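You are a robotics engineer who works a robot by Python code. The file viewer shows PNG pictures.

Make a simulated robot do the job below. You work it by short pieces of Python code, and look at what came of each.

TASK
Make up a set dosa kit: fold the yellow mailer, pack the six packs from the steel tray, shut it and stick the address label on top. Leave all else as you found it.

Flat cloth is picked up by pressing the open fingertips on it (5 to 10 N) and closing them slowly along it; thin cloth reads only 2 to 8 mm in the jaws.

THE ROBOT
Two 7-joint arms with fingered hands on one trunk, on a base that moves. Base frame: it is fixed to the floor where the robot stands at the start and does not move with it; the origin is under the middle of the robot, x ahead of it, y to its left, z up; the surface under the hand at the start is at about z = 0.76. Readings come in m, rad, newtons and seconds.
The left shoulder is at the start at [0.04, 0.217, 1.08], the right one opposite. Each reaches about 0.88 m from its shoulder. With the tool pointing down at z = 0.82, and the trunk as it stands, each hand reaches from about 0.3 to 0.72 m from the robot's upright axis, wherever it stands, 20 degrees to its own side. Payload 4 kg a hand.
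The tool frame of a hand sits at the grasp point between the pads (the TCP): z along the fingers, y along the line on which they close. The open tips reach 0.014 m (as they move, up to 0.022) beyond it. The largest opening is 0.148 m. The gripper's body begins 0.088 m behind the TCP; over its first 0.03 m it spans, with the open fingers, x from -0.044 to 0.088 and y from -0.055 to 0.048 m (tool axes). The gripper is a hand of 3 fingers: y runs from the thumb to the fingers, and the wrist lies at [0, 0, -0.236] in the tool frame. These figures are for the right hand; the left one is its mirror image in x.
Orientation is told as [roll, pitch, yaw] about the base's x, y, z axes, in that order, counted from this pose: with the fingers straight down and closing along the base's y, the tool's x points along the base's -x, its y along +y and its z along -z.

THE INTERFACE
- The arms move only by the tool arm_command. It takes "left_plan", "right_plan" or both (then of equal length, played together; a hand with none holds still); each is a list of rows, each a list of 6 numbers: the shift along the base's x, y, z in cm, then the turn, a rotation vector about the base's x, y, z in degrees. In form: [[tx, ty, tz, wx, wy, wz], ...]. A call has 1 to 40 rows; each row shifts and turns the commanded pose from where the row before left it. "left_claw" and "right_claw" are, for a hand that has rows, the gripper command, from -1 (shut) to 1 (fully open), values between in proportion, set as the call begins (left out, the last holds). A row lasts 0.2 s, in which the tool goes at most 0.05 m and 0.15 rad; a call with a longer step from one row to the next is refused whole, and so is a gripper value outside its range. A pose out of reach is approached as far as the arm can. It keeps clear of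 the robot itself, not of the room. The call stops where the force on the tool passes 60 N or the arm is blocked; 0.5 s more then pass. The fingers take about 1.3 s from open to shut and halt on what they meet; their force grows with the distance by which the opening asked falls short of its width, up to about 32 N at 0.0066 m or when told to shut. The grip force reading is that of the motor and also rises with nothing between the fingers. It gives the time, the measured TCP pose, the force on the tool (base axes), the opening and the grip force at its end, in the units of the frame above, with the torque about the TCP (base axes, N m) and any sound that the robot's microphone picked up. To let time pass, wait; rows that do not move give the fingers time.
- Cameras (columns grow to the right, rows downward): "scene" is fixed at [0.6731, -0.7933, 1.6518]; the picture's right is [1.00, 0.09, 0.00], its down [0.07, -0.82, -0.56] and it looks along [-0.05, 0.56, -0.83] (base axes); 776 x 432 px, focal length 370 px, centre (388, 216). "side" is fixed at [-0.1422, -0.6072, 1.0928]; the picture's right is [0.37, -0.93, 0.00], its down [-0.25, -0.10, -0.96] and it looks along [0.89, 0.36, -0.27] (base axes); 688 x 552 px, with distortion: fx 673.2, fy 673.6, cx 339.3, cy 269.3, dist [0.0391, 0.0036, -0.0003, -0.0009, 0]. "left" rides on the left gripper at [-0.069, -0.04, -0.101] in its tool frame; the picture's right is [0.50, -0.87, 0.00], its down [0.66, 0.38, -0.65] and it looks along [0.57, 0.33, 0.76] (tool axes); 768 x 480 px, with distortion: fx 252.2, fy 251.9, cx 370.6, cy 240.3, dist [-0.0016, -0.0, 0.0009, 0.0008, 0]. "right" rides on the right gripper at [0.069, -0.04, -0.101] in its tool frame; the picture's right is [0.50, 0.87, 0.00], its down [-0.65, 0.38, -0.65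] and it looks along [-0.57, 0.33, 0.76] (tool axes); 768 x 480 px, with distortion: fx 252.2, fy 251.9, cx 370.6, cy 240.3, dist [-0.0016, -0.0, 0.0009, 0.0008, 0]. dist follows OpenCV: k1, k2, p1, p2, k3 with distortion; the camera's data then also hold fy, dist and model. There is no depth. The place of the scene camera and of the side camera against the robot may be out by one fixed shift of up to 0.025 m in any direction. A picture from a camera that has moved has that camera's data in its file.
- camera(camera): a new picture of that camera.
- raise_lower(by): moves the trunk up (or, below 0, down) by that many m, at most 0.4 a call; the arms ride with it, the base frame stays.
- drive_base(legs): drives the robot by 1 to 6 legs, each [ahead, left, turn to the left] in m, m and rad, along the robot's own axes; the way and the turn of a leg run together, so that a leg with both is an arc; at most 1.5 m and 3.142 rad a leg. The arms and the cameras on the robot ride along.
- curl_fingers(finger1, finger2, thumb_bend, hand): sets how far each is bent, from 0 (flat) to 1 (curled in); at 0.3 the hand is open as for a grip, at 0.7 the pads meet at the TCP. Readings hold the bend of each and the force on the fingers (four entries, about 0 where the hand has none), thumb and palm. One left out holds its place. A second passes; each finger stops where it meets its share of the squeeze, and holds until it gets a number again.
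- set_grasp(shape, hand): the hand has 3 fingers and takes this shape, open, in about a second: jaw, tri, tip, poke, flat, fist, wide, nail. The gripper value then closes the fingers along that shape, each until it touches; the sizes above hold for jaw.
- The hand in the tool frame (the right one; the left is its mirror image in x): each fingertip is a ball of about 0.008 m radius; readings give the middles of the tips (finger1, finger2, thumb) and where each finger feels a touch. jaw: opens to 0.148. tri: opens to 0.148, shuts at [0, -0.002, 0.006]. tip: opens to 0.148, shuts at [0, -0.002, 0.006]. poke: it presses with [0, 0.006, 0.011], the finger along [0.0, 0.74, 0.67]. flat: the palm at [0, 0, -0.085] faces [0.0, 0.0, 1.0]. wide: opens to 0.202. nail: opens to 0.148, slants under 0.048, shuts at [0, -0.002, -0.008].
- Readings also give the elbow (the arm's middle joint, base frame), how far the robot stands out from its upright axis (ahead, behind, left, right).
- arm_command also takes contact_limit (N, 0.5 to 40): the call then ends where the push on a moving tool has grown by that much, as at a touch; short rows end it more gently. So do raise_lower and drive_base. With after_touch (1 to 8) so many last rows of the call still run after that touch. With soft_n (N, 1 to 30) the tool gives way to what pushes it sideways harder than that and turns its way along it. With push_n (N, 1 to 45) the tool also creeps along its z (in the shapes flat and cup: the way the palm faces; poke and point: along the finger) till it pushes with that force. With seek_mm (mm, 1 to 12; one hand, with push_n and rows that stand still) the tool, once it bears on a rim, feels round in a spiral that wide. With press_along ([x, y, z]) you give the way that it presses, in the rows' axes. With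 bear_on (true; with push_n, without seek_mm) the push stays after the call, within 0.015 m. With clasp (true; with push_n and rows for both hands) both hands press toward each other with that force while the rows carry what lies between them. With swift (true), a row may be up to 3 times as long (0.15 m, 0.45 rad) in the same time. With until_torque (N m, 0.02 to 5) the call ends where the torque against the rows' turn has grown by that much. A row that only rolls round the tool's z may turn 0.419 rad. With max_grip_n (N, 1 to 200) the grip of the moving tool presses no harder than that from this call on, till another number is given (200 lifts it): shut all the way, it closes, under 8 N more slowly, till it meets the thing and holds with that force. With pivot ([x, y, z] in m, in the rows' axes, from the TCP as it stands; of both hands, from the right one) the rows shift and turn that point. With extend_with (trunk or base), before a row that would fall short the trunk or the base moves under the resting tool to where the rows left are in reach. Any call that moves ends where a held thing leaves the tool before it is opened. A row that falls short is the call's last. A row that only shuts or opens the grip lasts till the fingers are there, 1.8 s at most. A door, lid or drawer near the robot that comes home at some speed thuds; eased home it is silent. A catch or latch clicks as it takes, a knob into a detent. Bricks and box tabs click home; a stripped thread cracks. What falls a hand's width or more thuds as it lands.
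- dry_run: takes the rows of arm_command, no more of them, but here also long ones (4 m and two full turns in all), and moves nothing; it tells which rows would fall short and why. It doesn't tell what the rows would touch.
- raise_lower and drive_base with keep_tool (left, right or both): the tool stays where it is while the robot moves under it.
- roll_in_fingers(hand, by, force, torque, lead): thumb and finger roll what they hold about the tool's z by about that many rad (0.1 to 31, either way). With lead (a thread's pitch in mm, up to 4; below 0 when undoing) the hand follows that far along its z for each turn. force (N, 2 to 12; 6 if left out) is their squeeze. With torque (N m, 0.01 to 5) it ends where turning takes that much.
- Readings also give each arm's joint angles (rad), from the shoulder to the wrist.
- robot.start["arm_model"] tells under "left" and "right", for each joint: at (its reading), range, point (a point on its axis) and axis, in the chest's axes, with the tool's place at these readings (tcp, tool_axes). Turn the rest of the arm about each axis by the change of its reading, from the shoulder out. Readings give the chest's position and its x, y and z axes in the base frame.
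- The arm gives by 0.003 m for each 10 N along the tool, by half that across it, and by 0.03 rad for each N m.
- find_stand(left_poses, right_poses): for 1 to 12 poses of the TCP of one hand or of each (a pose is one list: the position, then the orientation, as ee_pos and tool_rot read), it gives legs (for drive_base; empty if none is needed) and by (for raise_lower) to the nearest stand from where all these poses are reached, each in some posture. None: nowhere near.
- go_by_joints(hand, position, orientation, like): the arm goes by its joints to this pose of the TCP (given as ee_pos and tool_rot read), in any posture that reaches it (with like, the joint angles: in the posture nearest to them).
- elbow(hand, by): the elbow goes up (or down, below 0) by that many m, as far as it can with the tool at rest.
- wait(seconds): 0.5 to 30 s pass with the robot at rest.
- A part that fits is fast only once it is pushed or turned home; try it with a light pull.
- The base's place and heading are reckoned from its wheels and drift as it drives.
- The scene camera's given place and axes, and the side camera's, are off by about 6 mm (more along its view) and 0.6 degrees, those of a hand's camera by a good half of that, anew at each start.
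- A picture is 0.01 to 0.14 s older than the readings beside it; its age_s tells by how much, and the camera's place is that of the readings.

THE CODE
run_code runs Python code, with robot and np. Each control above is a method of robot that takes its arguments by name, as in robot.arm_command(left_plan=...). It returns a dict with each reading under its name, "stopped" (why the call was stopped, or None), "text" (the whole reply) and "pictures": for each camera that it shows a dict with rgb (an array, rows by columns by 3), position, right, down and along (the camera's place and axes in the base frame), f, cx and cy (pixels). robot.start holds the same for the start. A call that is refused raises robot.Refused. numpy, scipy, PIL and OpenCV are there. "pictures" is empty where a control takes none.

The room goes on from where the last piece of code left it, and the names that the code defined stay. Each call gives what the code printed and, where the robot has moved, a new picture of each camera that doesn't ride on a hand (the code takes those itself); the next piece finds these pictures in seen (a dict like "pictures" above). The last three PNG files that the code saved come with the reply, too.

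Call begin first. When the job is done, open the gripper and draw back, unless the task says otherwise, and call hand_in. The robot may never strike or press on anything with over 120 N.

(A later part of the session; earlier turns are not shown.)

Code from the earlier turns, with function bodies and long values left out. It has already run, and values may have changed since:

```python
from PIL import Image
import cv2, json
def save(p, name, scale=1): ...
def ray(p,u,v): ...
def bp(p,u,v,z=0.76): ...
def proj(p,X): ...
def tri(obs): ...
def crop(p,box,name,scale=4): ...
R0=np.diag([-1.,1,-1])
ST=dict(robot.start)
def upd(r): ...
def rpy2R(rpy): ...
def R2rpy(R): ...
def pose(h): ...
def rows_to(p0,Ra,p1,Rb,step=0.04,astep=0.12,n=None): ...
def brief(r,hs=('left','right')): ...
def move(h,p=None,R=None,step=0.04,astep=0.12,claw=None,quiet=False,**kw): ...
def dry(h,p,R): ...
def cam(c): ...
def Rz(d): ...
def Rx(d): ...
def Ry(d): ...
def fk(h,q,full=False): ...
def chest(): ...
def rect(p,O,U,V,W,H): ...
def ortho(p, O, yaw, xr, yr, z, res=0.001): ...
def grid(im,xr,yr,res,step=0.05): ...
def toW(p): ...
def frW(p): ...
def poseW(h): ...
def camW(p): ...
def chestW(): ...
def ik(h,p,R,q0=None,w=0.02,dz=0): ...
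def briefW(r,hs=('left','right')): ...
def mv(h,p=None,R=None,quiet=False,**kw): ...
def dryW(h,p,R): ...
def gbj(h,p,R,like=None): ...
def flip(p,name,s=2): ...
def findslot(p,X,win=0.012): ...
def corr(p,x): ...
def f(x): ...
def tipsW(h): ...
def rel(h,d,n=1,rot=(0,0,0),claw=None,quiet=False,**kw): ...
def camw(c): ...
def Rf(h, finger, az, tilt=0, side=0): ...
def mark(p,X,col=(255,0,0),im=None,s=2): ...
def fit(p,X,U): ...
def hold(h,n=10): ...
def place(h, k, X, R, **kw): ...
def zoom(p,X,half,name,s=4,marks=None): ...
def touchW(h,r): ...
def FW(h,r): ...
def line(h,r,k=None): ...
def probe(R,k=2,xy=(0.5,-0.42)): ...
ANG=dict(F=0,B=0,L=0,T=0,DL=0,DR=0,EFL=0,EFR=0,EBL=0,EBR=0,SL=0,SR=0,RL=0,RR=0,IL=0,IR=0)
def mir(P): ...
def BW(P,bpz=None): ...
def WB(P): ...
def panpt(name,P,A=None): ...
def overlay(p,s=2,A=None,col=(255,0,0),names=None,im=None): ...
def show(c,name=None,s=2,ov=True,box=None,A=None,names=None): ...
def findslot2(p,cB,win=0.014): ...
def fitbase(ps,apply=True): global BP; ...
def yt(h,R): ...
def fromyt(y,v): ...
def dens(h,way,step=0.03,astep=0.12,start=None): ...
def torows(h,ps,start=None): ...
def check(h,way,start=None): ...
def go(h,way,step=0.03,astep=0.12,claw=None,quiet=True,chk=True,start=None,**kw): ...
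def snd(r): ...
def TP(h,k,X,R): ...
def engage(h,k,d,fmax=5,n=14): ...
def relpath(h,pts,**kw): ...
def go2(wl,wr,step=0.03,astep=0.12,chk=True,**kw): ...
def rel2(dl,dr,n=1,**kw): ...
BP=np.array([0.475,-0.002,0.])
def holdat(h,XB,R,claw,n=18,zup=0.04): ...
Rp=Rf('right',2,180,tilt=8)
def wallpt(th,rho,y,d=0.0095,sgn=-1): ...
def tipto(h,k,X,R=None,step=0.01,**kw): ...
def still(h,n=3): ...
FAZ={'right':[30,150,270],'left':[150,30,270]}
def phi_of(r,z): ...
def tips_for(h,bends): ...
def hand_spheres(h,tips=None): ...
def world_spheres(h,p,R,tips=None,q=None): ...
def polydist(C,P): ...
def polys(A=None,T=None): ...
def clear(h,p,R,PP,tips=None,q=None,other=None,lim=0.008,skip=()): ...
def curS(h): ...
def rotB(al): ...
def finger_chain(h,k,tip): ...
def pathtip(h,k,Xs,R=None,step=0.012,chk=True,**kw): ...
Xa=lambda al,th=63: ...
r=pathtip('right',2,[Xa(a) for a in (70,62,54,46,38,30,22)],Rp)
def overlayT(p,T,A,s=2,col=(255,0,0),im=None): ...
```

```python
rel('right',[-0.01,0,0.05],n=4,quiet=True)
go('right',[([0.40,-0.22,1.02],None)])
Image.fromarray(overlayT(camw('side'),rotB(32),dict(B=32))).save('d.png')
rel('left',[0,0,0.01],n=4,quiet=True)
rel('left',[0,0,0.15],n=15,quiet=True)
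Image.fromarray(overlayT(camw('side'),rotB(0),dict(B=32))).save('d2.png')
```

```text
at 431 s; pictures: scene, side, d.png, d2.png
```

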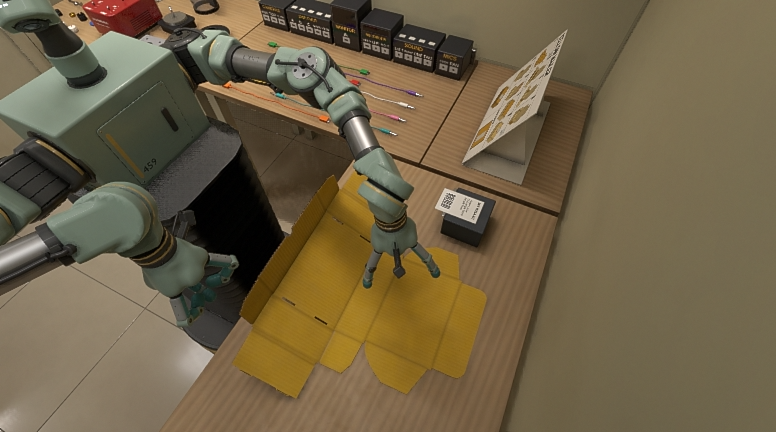

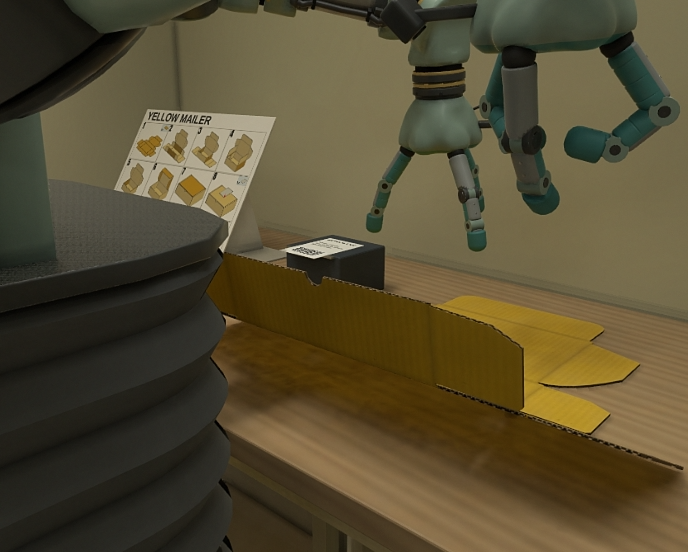

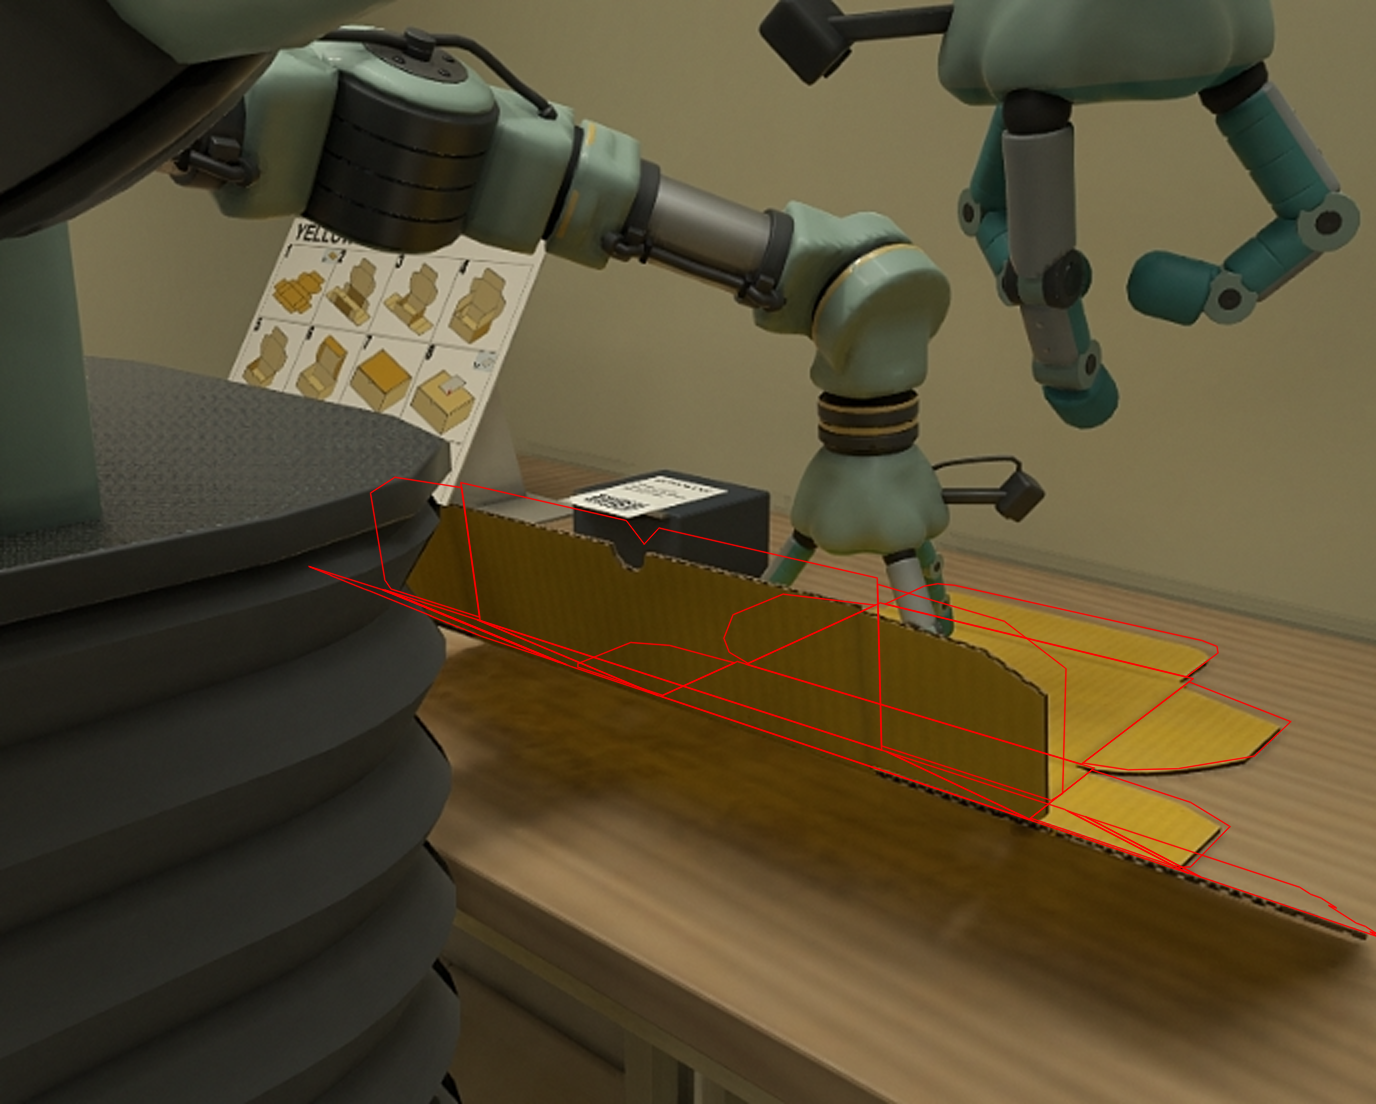

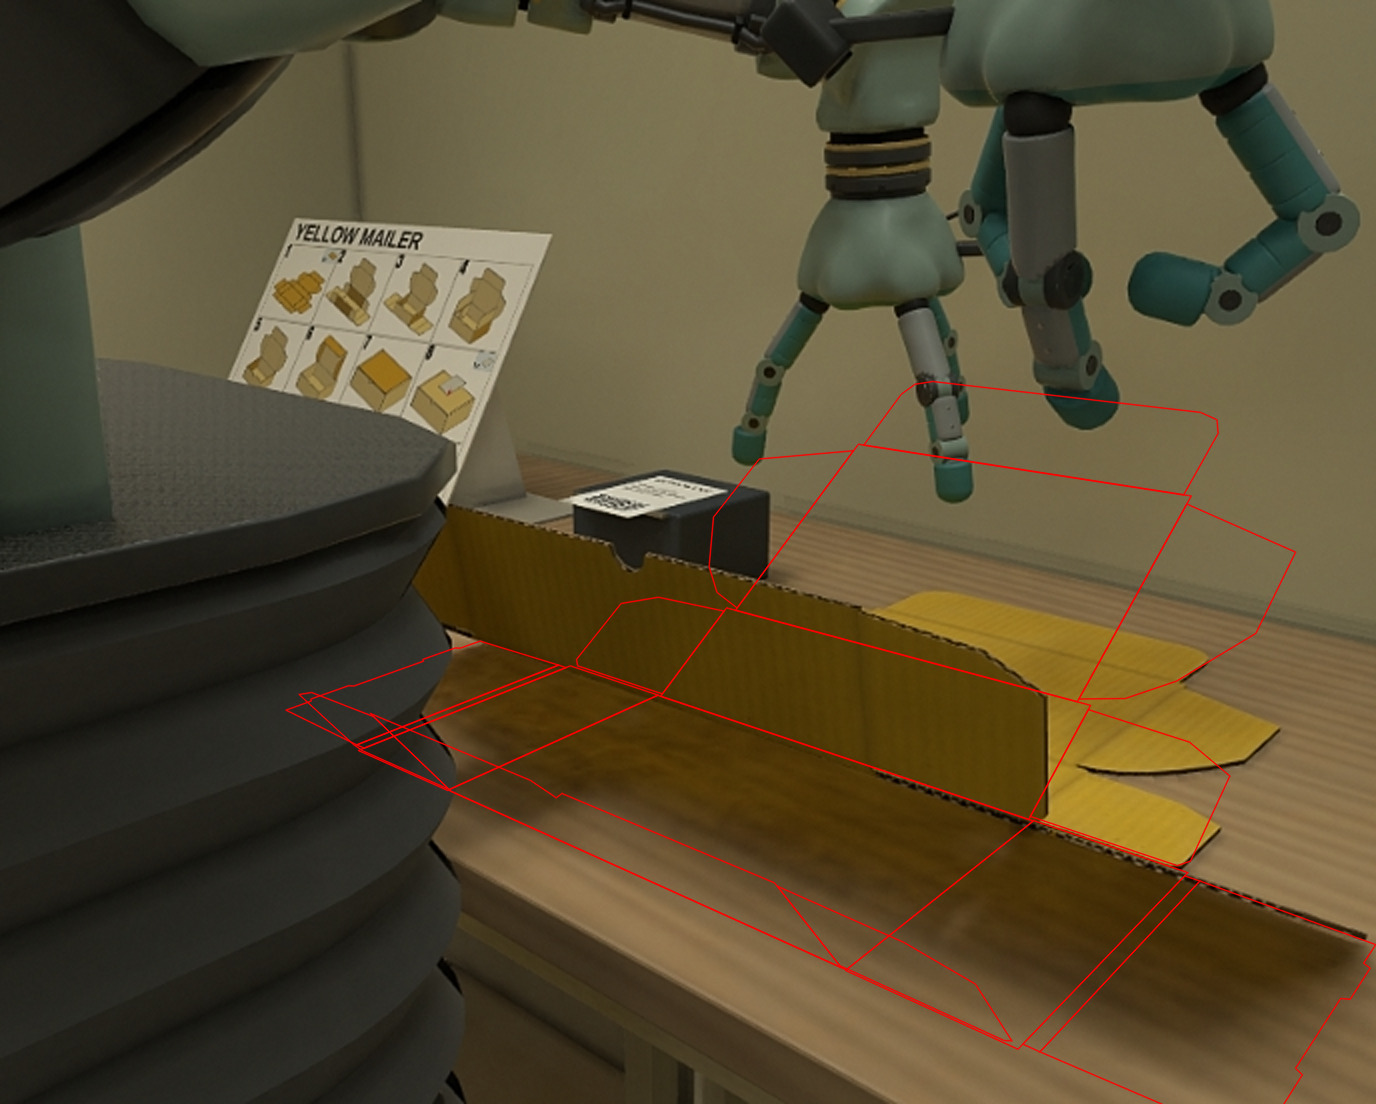

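```python
RL=Rz(120)@R0
go('left',[(BW([0.0,0.03,0.17]),RL)],claw=-0.6)
go('left',[(BW([0.0,0.03,0.075]),RL),(BW([-0.008,0.03,0.04]),RL),(BW([-0.012,0.03,0.022]),RL)],step=0.006)
r=rel('left',[0,0,-0.012],n=8,contact_limit=3,quiet=True); line('left',r)
rel('left',[0,0,0.012],n=4,quiet=True)
pl=camw('left'); fitbase([pl]); ANG['B']=28
show('side');show(pl)
```

```text
tip [[0.4436, 0.0381, 0.7722], [0.4631, 0.0051, 0.7719], [0.4838, 0.0399, 0.7727]] F [-0.8 -1.3  1.2] ff [0.5, 1.1, 0.0, 0.1] touch [[0.445, 0.0402, 0.7634], [0.4662, 0.0065, 0.7632], None] stop []
too few slots [(2, array([ 0.5225, -0.1221,  0.761 ]))]
at 446 s; pictures: scene, side, side.png, left.png
```

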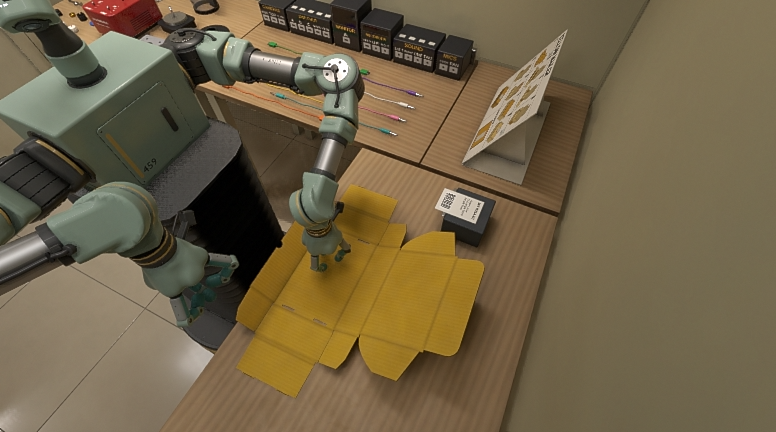

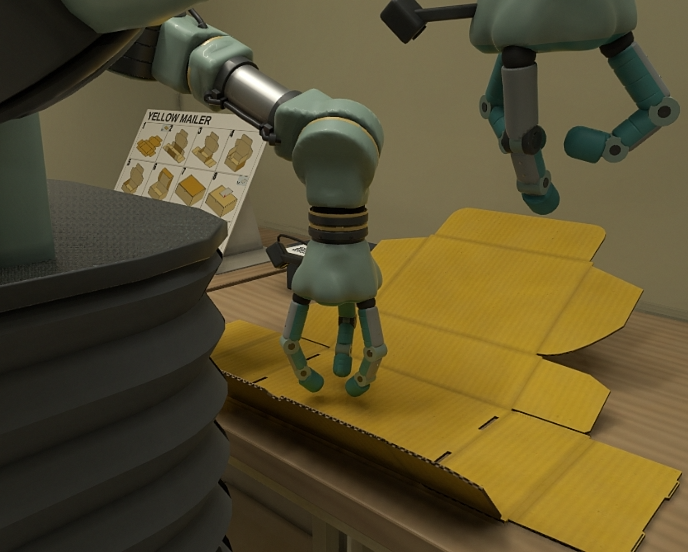

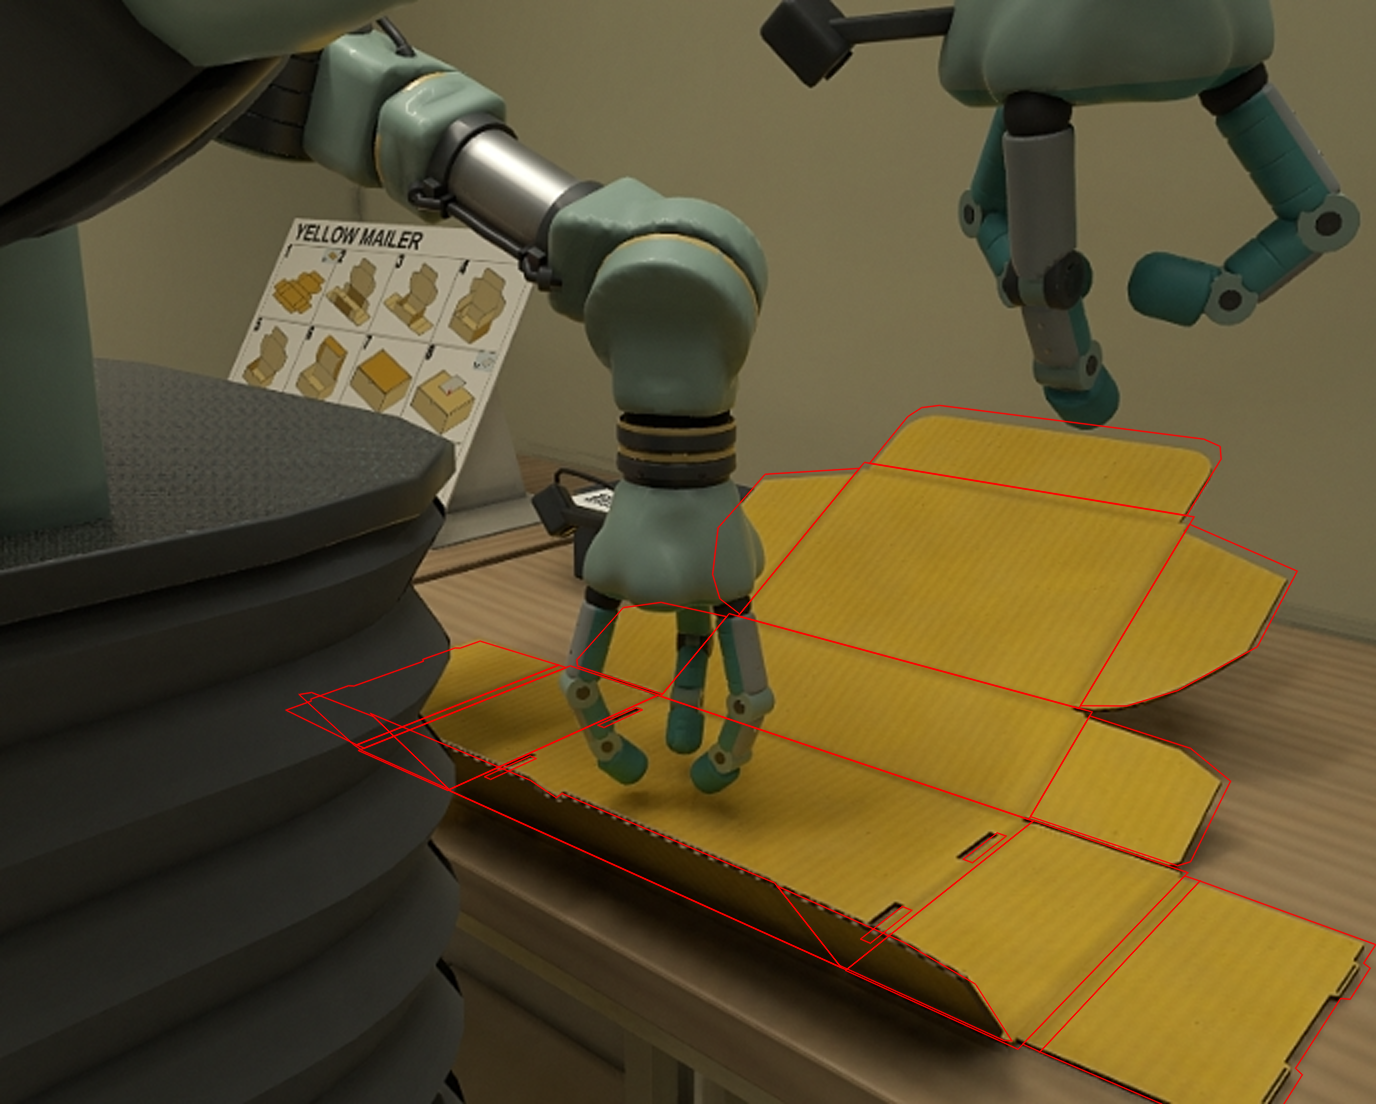

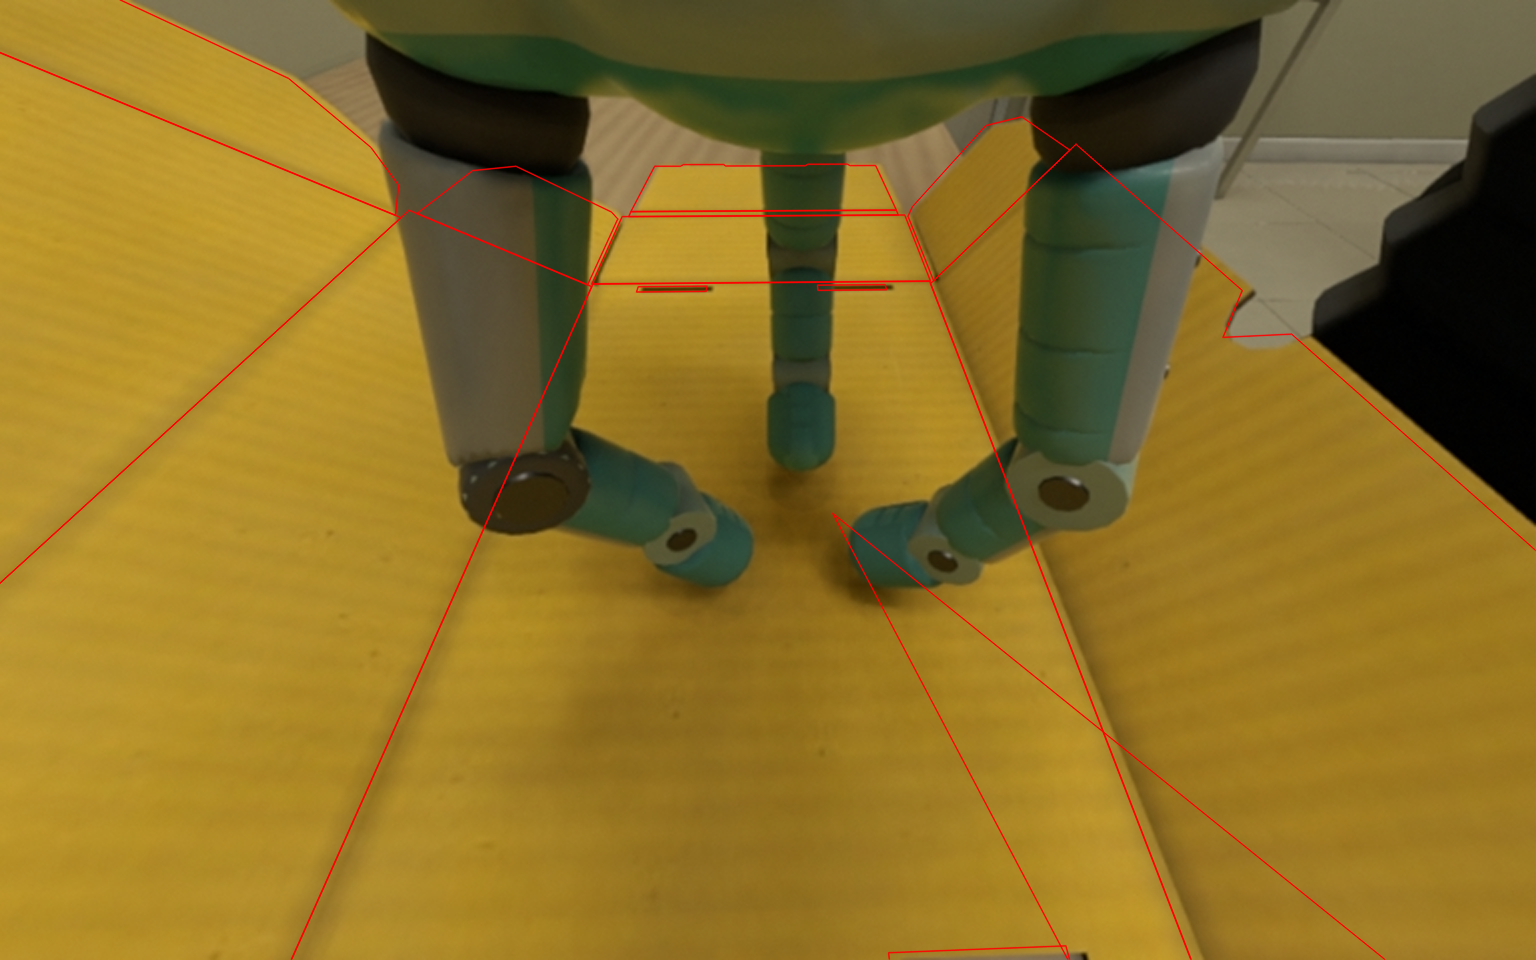

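```python
def polydist(C,P):
    n=np.cross(P,np.roll(P,-1,0)).sum(0); n/=np.linalg.norm(n); e1=(P[1]-P[0]);e1=e1/np.linalg.norm(e1);e2=np.cross(n,e1)
    Q=np.c_[(P-P[0])@e1,(P-P[0])@e2]; c=np.c_[(C-P[0])@e1,(C-P[0])@e2]; hgt=(C-P[0])@n
    Q2=np.roll(Q,-1,0); E=Q2-Q; D=c[:,None]-Q[None]
    t=np.clip((D*E).sum(2)/(E*E).sum(1),0,1); d=np.linalg.norm(D-t[...,None]*E,axis=2).min(1)
    cr=((Q[:,1]>c[:,None,1])!=(Q2[:,1]>c[:,None,1]))&(c[:,None,0]<Q[:,0]+E[:,0]*D[...,1]/np.where(E[:,1]==0,1e-12,E[:,1]))
    d[cr.sum(1)%2==1]=0
    return np.hypot(d,hgt)
def Rw(h,k,w,e):
    # w: direction from tip to wrist, e: direction in which finger k should lie from the axis
    z=-np.array(w,float); z/=np.linalg.norm(z); e=np.array(e,float); e=e-z*(e@z); e/=np.linalg.norm(e)
    return np.stack([e,np.cross(z,e),z],1)@Rz(-FAZ[h][k])
def bvec(v): return Rz(BP[2])@np.array(v,float)
tr=tips_for('right',[0.5,0.6,0.5])
def lidplan(b,k=1,up=0.2,out=0.3,rho=0.122,y=-0.13,tips=tr):
    A=dict(B=b,L=8 if b>45 else 2,DR=3)
    X=BW(panpt('DR',[[0.0845+rho,y,-0.009]],A)[0])
    t=np.radians(b+A['L']); a=np.array([np.cos(t),0,np.sin(t)]); n=np.array([-np.sin(t),0,np.cos(t)])
    R=Rw('right',k,bvec(a*up+n*out+[0,-1,0]),bvec(-n))
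    return X-R@tips[k],R,A,X
q=np.array(ST['right_joint angles'])
for k in (1,2):
  tips=tips_for('right',[0.6 if i==k else 0.5 for i in range(3)]); q=np.array([1.8,0.7,-2,1.5,-1.5,1.2,0.5])
  for b,up,out in [(22,0.1,0.45),(45,0.15,0.4),(70,0.2,0.3),(90,0.25,0.15),(110,0.25,0),(132,0.25,-0.2)]:
    p,R,A,X=lidplan(b,k,up,out,tips=tips); q,e1,e2=ik('right',p,R,q)
    print(k,b,round(e1,3),round(e2,2),q.round(2),'yaw',round(yt('right',R)[0]),clear('right',p,R,polys(A),tips,q,lim=0.015))
```

```text
1 22 0.003 0.07 [ 1.28  0.25 -2.1   0.19 -0.34  1.64  2.34] yaw 263 f1tip/DR 0, f1dist/DR 1, f1prox/DR 5, f1mid/DR 5, f1tip/L 6, f1dist/L 11
1 45 0.0 0.0 [ 1.38  0.57 -1.94  0.89 -0.29  1.18  2.12] yaw 282 f1tip/DR 0, f1dist/DR 1, f1prox/DR 6, f1mid/DR 6, f1tip/L 6, f1dist/L 11
1 70 0.0 0.0 [ 1.26  0.8  -1.71  1.31 -0.3   0.9   1.68] yaw 309 f1tip/DR 0, f1dist/DR 2, f1tip/L 6, f1prox/DR 7, f1mid/DR 8, f1dist/L 11
1 90 0.0 0.0 [ 1.19  0.88 -1.63  1.42 -0.39  0.94  1.35] yaw -28 f1tip/DR 0, f1dist/DR 2, f1tip/L 6, f1dist/L 11, f1mid/DR 12, f1prox/DR 13
1 110 0.0 0.0 [ 1.1   0.93 -1.56  1.49 -0.47  0.98  1.01] yaw -6 f1tip/DR 0, f1dist/DR 3, f1tip/L 6, f1dist/L 11, f1mid/DR 15
1 132 0.0 0.0 [ 1.05  0.96 -1.55  1.56 -0.62  0.97  0.71] yaw 18 f1tip/DR 0, f1dist/DR 4, f1tip/L 6, f1dist/L 11
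2 22 0.003 0.07 [ 1.25  0.26 -1.83  0.19 -0.62  1.64  0.28] yaw 23 f2tip/DR 0, f2dist/DR 1, f2prox/DR 5, f2mid/DR 5, f2tip/L 6, f2dist/L 11
2 45 0.0 0.0 [ 1.27  0.59 -1.67  0.89 -0.57  1.19  0.15] yaw 42 f2tip/DR 0, f2dist/DR 1, f2prox/DR 6, f2mid/DR 6, f2tip/L 6, f2dist/L 11
2 70 0.0 0.0 [ 1.12  0.8  -1.45  1.31 -0.57  0.93 -0.25] yaw 69 f2tip/DR 0, f2dist/DR 2, f2tip/L 6, f2prox/DR 7, f2mid/DR 8, f2dist/L 11
2 90 0.0 0.0 [ 1.04  0.87 -1.37  1.42 -0.63  0.97 -0.59] yaw 92 f2tip/DR 0, f2dist/DR 2, f2tip/L 6, f2dist/L 11, f2mid/DR 12, f2prox/DR 13
2 110 0.0 0.0 [ 0.94  0.91 -1.31  1.49 -0.7   1.03 -0.95] yaw 114 f2tip/DR 0, f2dist/DR 3, f2tip/L 6, f2dist/L 11, f2mid/DR 15
2 132 0.0 0.0 [ 0.89  0.95 -1.3   1.56 -0.82  1.03 -1.26] yaw 138 f2tip/DR 0, f2dist/DR 4, f2tip/L 6, f2dist/L 11
at 446 s; pictures: none, as the robot has not moved
```

```python
def minclear(h,p,R,PP,tips,skip=(),other=None):
    C,rad,nm=world_spheres(h,p,R,tips); m=np.array([n not in skip for n in nm]); d=np.full(len(C),9.)
    for n,P in PP.items(): d=np.minimum(d,polydist(C,P)-rad-0.001)
    d=np.minimum(d,np.where(C[:,0]>0.346-rad,C[:,2]-0.76-rad,1))
    if other is not None: d=np.minimum(d,(np.linalg.norm(C[:,None]-other[0][None],axis=2)-rad[:,None]-other[1][None]).min(1))
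    return d[m].min()
def holdpose(h,kup,az,tilt,XB,bend,bup):
    R=Rf(h,kup,az+180+BP[2],-tilt); tips=tips_for(h,[bup if i==kup else bend for i in range(3)])
    lo=[i for i in range(3) if i!=kup]
    return BW([XB[0],XB[1],0.009])-R@((tips[lo[0]]+tips[lo[1]])/2),R,tips,lo
PPs=[polys(dict(B=b,L=10)) for b in(115,125,135)]
res=[]
for kup in range(3):
  for az in(90,105,120):
    for tilt in(45,55,65):
      for XB in[(-0.035,0.10),(-0.02,0.10),(-0.035,0.16),(-0.02,0.18)]:
        p,R,tips,lo=holdpose('left',kup,az,tilt,XB,0.48,0.6)
        sk=tuple('f%d%s'%(i,s) for i in lo for s in('tip','dist','mid'))
        res.append((min(minclear('left',p,R,PP,tips,sk) for PP in PPs),kup,az,tilt,XB,round(yt('left',R)[0])))
res.sort(reverse=True)
for x in [r for r in res if r[4][1]<0.12][:6]+res[:8]: print(x)
```

```text
(np.float64(-0.007952324373526796), 2, 120, 65, (-0.035, 0.1), 32)
(np.float64(-0.007952324373526796), 0, 120, 65, (-0.035, 0.1), -88)
(np.float64(-0.012220096632675582), 0, 120, 65, (-0.02, 0.1), -88)
(np.float64(-0.012220096632675616), 2, 120, 65, (-0.02, 0.1), 32)
(np.float64(-0.014124073796330395), 2, 105, 65, (-0.02, 0.1), 17)
(np.float64(-0.014124073796330395), 0, 105, 65, (-0.02, 0.1), -103)
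(np.float64(-0.006753493861270661), 2, 105, 65, (-0.035, 0.16), 17)
(np.float64(-0.006753493861270661), 0, 105, 65, (-0.035, 0.16), -103)
(np.float64(-0.007405426312436406), 2, 90, 55, (-0.02, 0.18), 2)
(np.float64(-0.007405426312436406), 1, 90, 55, (-0.02, 0.18), 122)
(np.float64(-0.007405426312436406), 0, 90, 55, (-0.02, 0.18), -118)
(np.float64(-0.007952324373526796), 2, 120, 65, (-0.035, 0.1), 32)
(np.float64(-0.007952324373526796), 0, 120, 65, (-0.035, 0.1), -88)
(np.float64(-0.007952324373527307), 2, 120, 65, (-0.035, 0.16), 32)
at 446 s; pictures: none, as the robot has not moved
```

```python
for kup,az,tilt,XB,bend,bup in [(2,120,65,(-0.035,0.1),0.48,0.6),(2,105,65,(-0.035,0.16),0.48,0.6),(2,90,55,(-0.02,0.18),0.48,0.6),(2,90,55,(-0.03,0.19),0.48,0.7),(2,90,60,(-0.03,0.19),0.48,1.0),(2,90,70,(-0.03,0.11),0.5,0.7),(2,90,45,(-0.03,0.195),0.48,0.45)]:
    p,R,tips,lo=holdpose('left',kup,az,tilt,XB,bend,bup)
    sk=tuple('f%d%s'%(i,s) for i in lo for s in('tip',))
    q,e1,e2=ik('left',p,R,[1.3,0.9,-1.5,1.6,-0.8,1.0,0])
    print(kup,az,tilt,XB,round(e1,3),q.round(2))
    for PP in PPs: print('    ',clear('left',p,R,PP,tips,q,skip=sk,lim=0.006))
```

```text
2 120 65 (-0.035, 0.1) 0.0 [ 1.29  0.93 -2.14  2.09 -0.76 -0.41 -1.04]
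     f1mid/F -10, f1prox/F -8, f1prox/EFL -4, f1dist/F -2, f0dist/base 1, f1dist/base 1, f0dist/SL 1
     f1mid/F -10, f1prox/F -8, f1prox/EFL -4, cam/DL -2, f1dist/F -2, f0dist/base 1, f1dist/base 1
     f1mid/F -10, f1prox/F -8, f2mid/L -6, f1prox/EFL -4, f2prox/L -4, palm/DL -4, f2prox/DL -2
2 105 65 (-0.035, 0.16) 0.0 [ 0.68  1.07 -1.2   1.86 -1.05  0.56 -1.5 ]
     f1mid/EFL -9, f1dist/EFL -3, f1prox/EFL -2, f0dist/SL 1, f1dist/SL 1, f0dist/table 3, f1dist/table 3
     f1mid/EFL -9, f1dist/EFL -3, f1prox/EFL -2, f0dist/SL 1, f1dist/SL 1, f0dist/table 3, f1dist/table 3
     f1mid/EFL -9, f2mid/DL -7, f2prox/DL -6, f1dist/EFL -3, f1prox/EFL -2, f0dist/SL 1, f1dist/SL 1
2 90 55 (-0.02, 0.18) 0.0 [ 1.01  1.01 -1.45  1.68 -1.14  0.93 -1.65]
     f0dist/SL 1, f1dist/SL 1, f0dist/table 3, f1dist/table 3
     f0dist/SL 1, f1dist/SL 1, f0dist/table 3, f1dist/table 3
     f2mid/DL -7, f2prox/DL -4, f0dist/SL 1, f1dist/SL 1, f0dist/table 3, f1dist/table 3
2 90 55 (-0.03, 0.19) 0.0 [ 1.    1.04 -1.44  1.7  -1.13  0.92 -1.67]
     f0dist/SL 1, f1dist/SL 1, f0dist/table 3, f1dist/table 3, f1dist/EFL 4, f1dist/RL 5, f0dist/RL 5
     f0dist/SL 1, f1dist/SL 1, f0dist/table 3, f1dist/table 3, f1dist/EFL 4, f1dist/RL 5, f0dist/RL 5
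     f0dist/SL 1, f1dist/SL 1, f2prox/DL 3, f2mid/DL 3, f0dist/table 3, f1dist/table 3, f1dist/EFL 4
2 90 60 (-0.03, 0.19) 0.0 [ 0.9   1.04 -1.35  1.65 -1.05  0.98 -1.81]
     f0dist/SL 1, f1dist/SL 1, f0dist/table 3, f1dist/table 3, f1dist/EFL 3, f1dist/RL 4, f0dist/RL 4
     f0dist/SL 1, f1dist/SL 1, f0dist/table 3, f1dist/table 3, f1dist/EFL 3, f1dist/RL 4, f0dist/RL 4
     f0dist/SL 1, f1dist/SL 1, f0dist/table 3, f1dist/table 3, f1dist/EFL 3, f1dist/RL 4, f0dist/RL 4
2 90 70 (-0.03, 0.11) 0.0 [ 0.75  0.88 -1.21  1.63 -1.    0.91 -1.83]
     f1mid/EFL 0, f0dist/base 0, f1dist/base 0, f1dist/SL 2, f0dist/SL 2, f0dist/table 2, f1dist/table 2
     f1mid/EFL 0, f0dist/base 0, f1dist/base 0, f1dist/SL 2, f0dist/SL 2, f0dist/table 2, f1dist/table 2
     palm/DL -12, f2prox/DL -7, f1mid/EFL 0, f0dist/base 0, f1dist/base 0, f1dist/SL 2, f0dist/SL 2
2 90 45 (-0.03, 0.195) 0.0 [ 1.19  1.03 -1.63  1.79 -1.33  0.88 -1.39]
     f0dist/SL 2, f1dist/SL 2, f1dist/RL 4, f0dist/RL 4, f0dist/table 4, f1dist/table 4, f1dist/EFL 5
     f0dist/SL 2, f1dist/SL 2, f1dist/RL 4, f0dist/RL 4, f0dist/table 4, f1dist/table 4, f1dist/EFL 5
     f2mid/DL -10, f2prox/DL -2, f0dist/SL 2, f1dist/SL 2, f1dist/RL 4, f0dist/RL 4, f0dist/table 4
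at 446 s; pictures: none, as the robot has not moved
```

```python
YR={'right':(-45,315),'left':(-135,225)}
holdat('left',(-0.03,0.03),Rz(120)@R0,-0.2,n=28,zup=0.02)
def curl(h,b,n=2):
    for i in range(n):
        r=upd(robot.curl_fingers(finger1=b[0],finger2=b[1],thumb_bend=b[2],hand=h))
    return r
go('right',[([0.42,-0.36,0.98],Rz(200)@R0),([0.48,-0.38,0.95],Rz(40)@R0)])
r=upd(robot.set_grasp(shape='jaw',hand='right'))
r=curl('right',[0.5,0.5,0.6]); print(r['right_fingertips'])
tr=np.array(r['right_fingertips'])
sched=[(15,-0.2,0.45),(27,-0.15,0.43),(45,0.05,0.4),(70,0.2,0.3),(90,0.25,0.15),(110,0.25,0),(135,0.25,-0.2)]
def lp(b,**kw):
    S=np.array(sched); return lidplan(b,2,np.interp(b,S[:,0],S[:,1]),np.interp(b,S[:,0],S[:,2]),tips=tr,**kw)
p,R,A,X=lp(18)
way=[(p+[0,-0.12,0.05],R),(p+[0,-0.08,0],R),(p,R)]
print(check('right',way+[lp(b)[:2] for b in range(25,95,10)]))
print(clear('right',p,R,polys(dict(B=27)),tr,lim=0.015))
for b in (70,85,92):
    p_,R_,A,X=lp(b); print(b,clear('left',*poseW('left'),polys(A),q=ST['left_joint angles'],lim=0.02,skip=[('f%d%s'%(i,s),k) for i in range(3) for s in('tip','dist') for k in('base','table')]),'|',clear('right',p_,R_,{},tr,other=curS('left'),lim=0.03))
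```

```text
tip [[0.4127, 0.044, 0.7725], [0.4449, -0.0121, 0.7718], [0.4764, 0.0435, 0.7711]] F [-1.1  1.9 19.8] ff [13.4, 9.1, 6.2, 0.0] touch [[0.4125, 0.0436, 0.7633], [0.4465, -0.0116, 0.7633], [0.4791, 0.0454, 0.7629]]  []
[[0.0386, 0.0225, 0.0062], [-0.039, 0.0219, 0.0061], [0.0, -0.0269, 0.0062]]
right hand would fall short: row 10 (row 10: the arm is stretched; short by 0.005 m and 0.017 rad; another posture of the arm reaches the last pose; with extend_with the robot looks for a place from which the rows are in reach)
f1tip/DR 5, f1tip/L 5, f1dist/DR 7, cam/EBR 8, f1dist/L 8, cam/table 9, f2mid/table 13
70 f0tip/F 17, f0dist/F 17 | 
85 f0tip/F 17, f0dist/F 17 | 
92 f0tip/F 17, f0dist/F 17, wrist/T 18 |
at 462 s; pictures: scene, side
```

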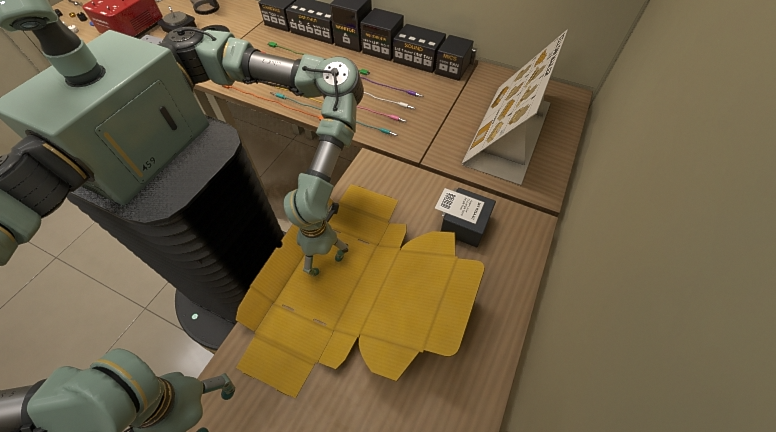

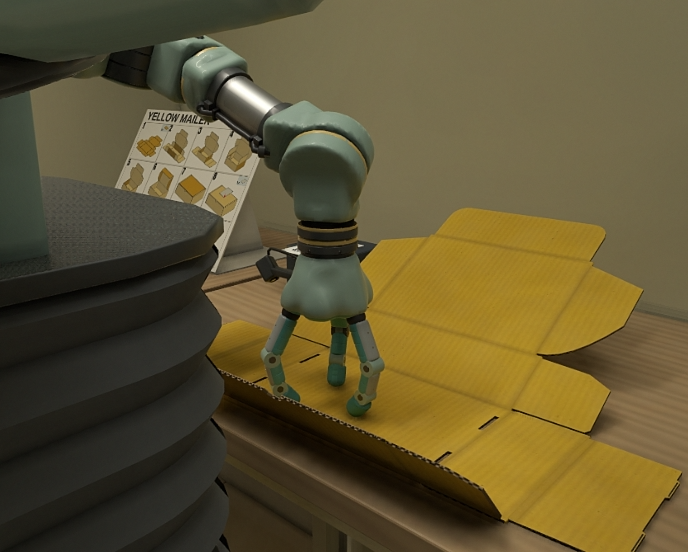

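```python
def dens(h,way,step=0.03,astep=0.12,start=None):
    p0,Ra=poseW(h) if start is None else start; out=[]
    for p1,Rb in way:
        p1=p0 if p1 is None else np.array(p1,float); Rb=Ra if Rb is None else Rb
        y0,v0=yt(h,Ra);y1,v1=yt(h,Rb)
        dd=(y1-y0+180)%360-180
        if abs(dd)<=100: y1=y0+dd
        n=max(1,int(np.ceil(max(np.linalg.norm(p1-p0)/step,(abs(np.radians(y1-y0))+np.linalg.norm(v1-v0))/astep))))
        for i in range(1,n+1):
            t=i/n; out.append((p0+(p1-p0)*t,fromyt(y0+(y1-y0)*t,v0+(v1-v0)*t)))
        p0,Ra=p1,Rb
    return out
r=curl('right',[0.5,0.6,0.5]); tr=np.array(r['right_fingertips']); print(tr)
sched=[(15,-0.3,0.42),(27,-0.25,0.42),(45,-0.05,0.4),(70,0.2,0.3),(90,0.25,0.15),(110,0.25,0),(135,0.25,-0.2)]
def lp(b,**kw):
    S=np.array(sched); return lidplan(b,1,np.interp(b,S[:,0],S[:,1]),np.interp(b,S[:,0],S[:,2]),tips=tr,**kw)
p,R,A,X=lp(19)
y1,v1=yt('right',R); print(y1)
way=[([0.55,-0.33,0.92],fromyt(0,v1*0.9)),(p+[-0.02,-0.11,0.06],fromyt(-70,v1)),(p+[-0.02,-0.09,0.02],R),(p+[-0.012,-0.07,0.003],R)]
print(check('right',way+[(p,R)]+[lp(b)[:2] for b in range(25,95,10)]))
print(clear('right',p,R,polys(dict(B=27)),tr,lim=0.015))
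go('right',way); print(ST['right_joint angles'])
show('right');show('side')
```

```text
[[ 0.0386  0.0225  0.0062]
 [-0.0229  0.0123  0.006 ]
 [ 0.0003 -0.0449  0.0065]]
240.29852180683343
every row is in reach
f0tip/DR 7, f0tip/L 8, f0dist/DR 10, f0dist/L 12, f1mid/table 12, f1tip/DR 15
[1.182, 0.606, -1.71, 0.705, -0.304, 1.225, 2.553]
at 473 s; pictures: scene, side, right.png, side.png
```

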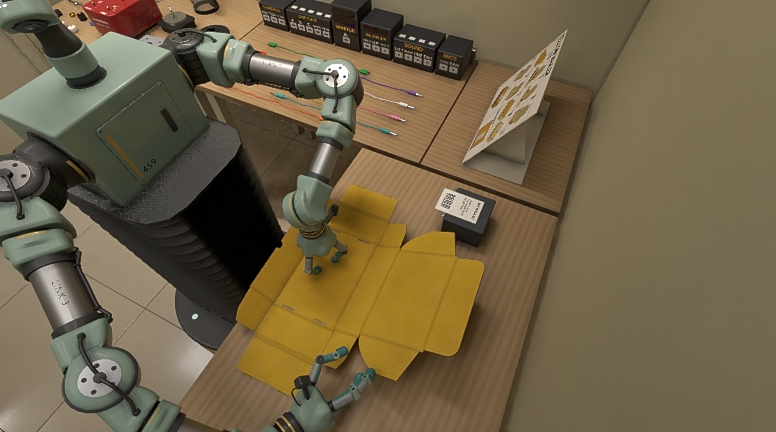

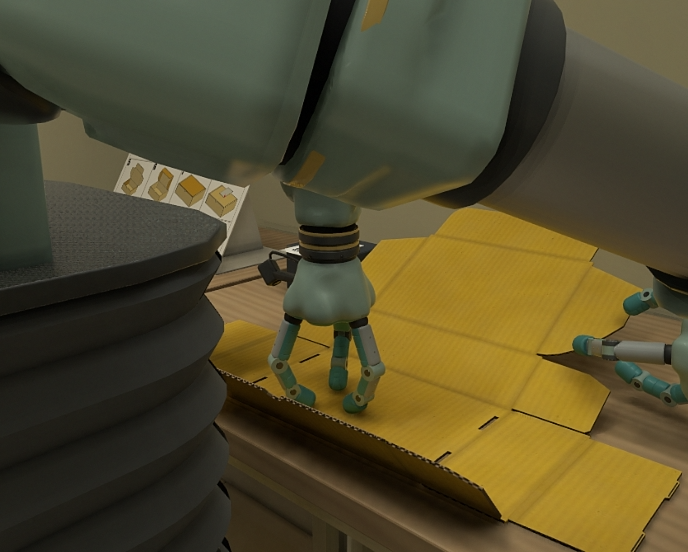

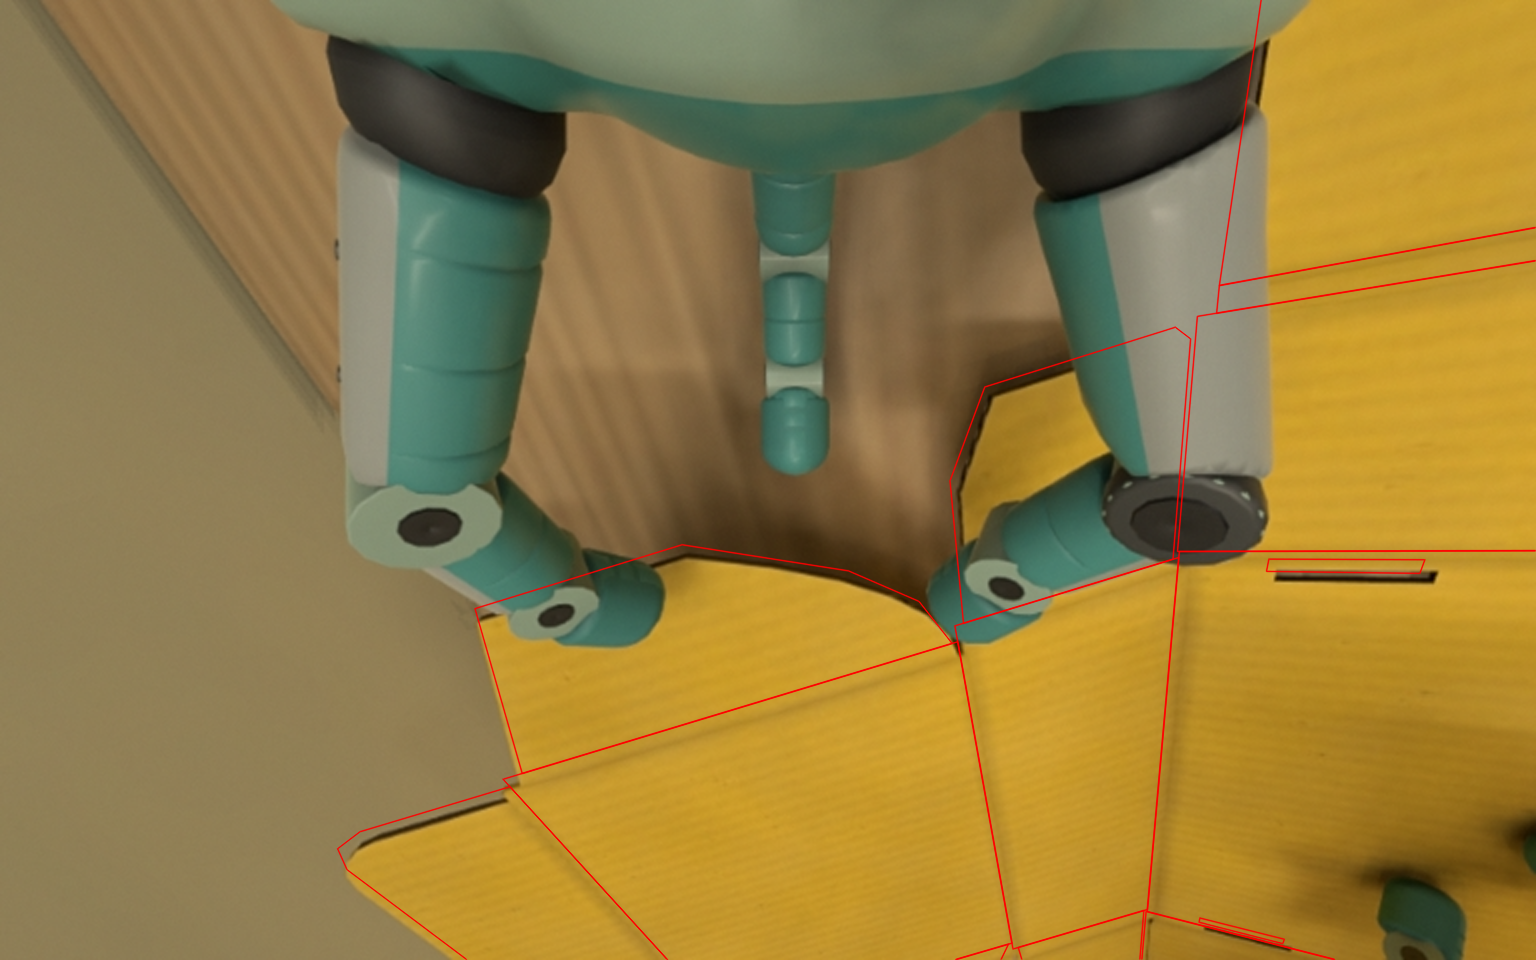

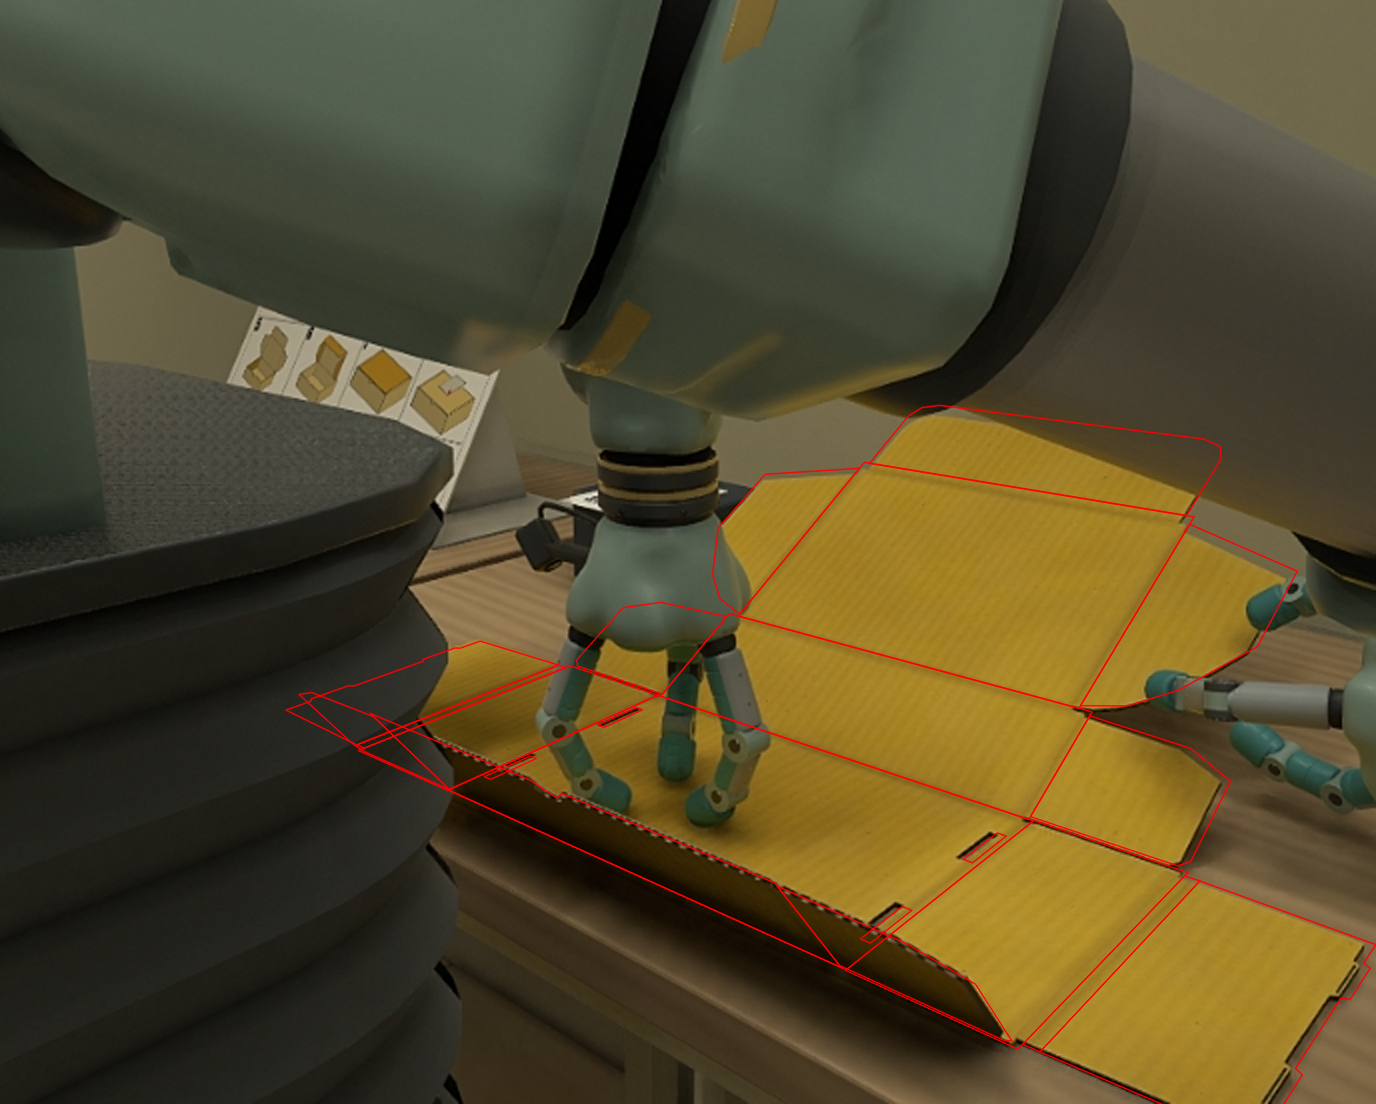

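```python
r=go('right',[(p,R)],step=0.008); line('right',r,1)
b0=19
for b in (30,45,60,75,90):
    r=go('right',[lp(x)[:2] for x in np.linspace(b0,b,4)[1:]],step=0.012,chk=False); r=still('right'); b0=b; print(b,end=' '); line('right',r,1)
    if np.linalg.norm(FW('right',r))>6: break
show('side',A=dict(B=b,L=8)); show('scene',s=4,box=(200,150,550,432),A=dict(B=b,L=8))
```

```text
tip [ 0.6843 -0.1266  0.7959] F [-0.3  0.5 -0.7] ff [0.1, 0.0, 0.1, 0.1] touch None  []
30 tip [ 0.673  -0.1244  0.816 ] F [ 0.  -0.3  0.3] ff [0.0, 0.2, 0.0, 0.1] touch None  []
45 tip [ 0.6505 -0.1253  0.8434] F [ 0.7  0.2 -0.6] ff [0.0, 0.6, 0.0, 0.0] touch [None, [0.6469, -0.1268, 0.8495], None]  []
60 tip [ 0.64   -0.1293  0.8635] F [ 1.   0.  -0.7] ff [0.0, 1.3, 0.0, 0.1] touch [None, [0.6342, -0.1297, 0.8671], None]  []
75 tip [ 0.5942 -0.1309  0.868 ] F [2.3 0.8 0. ] ff [0.0, 2.3, 0.0, 0.1] touch [None, [0.5879, -0.1297, 0.8673], None]  []
90 tip [ 0.5635 -0.1307  0.8695] F [2.  0.5 0.6] ff [0.1, 1.9, 0.0, 0.0] touch [None, [0.5566, -0.1306, 0.87], None]  []
at 489 s; pictures: scene, side, side.png, scene.png
```

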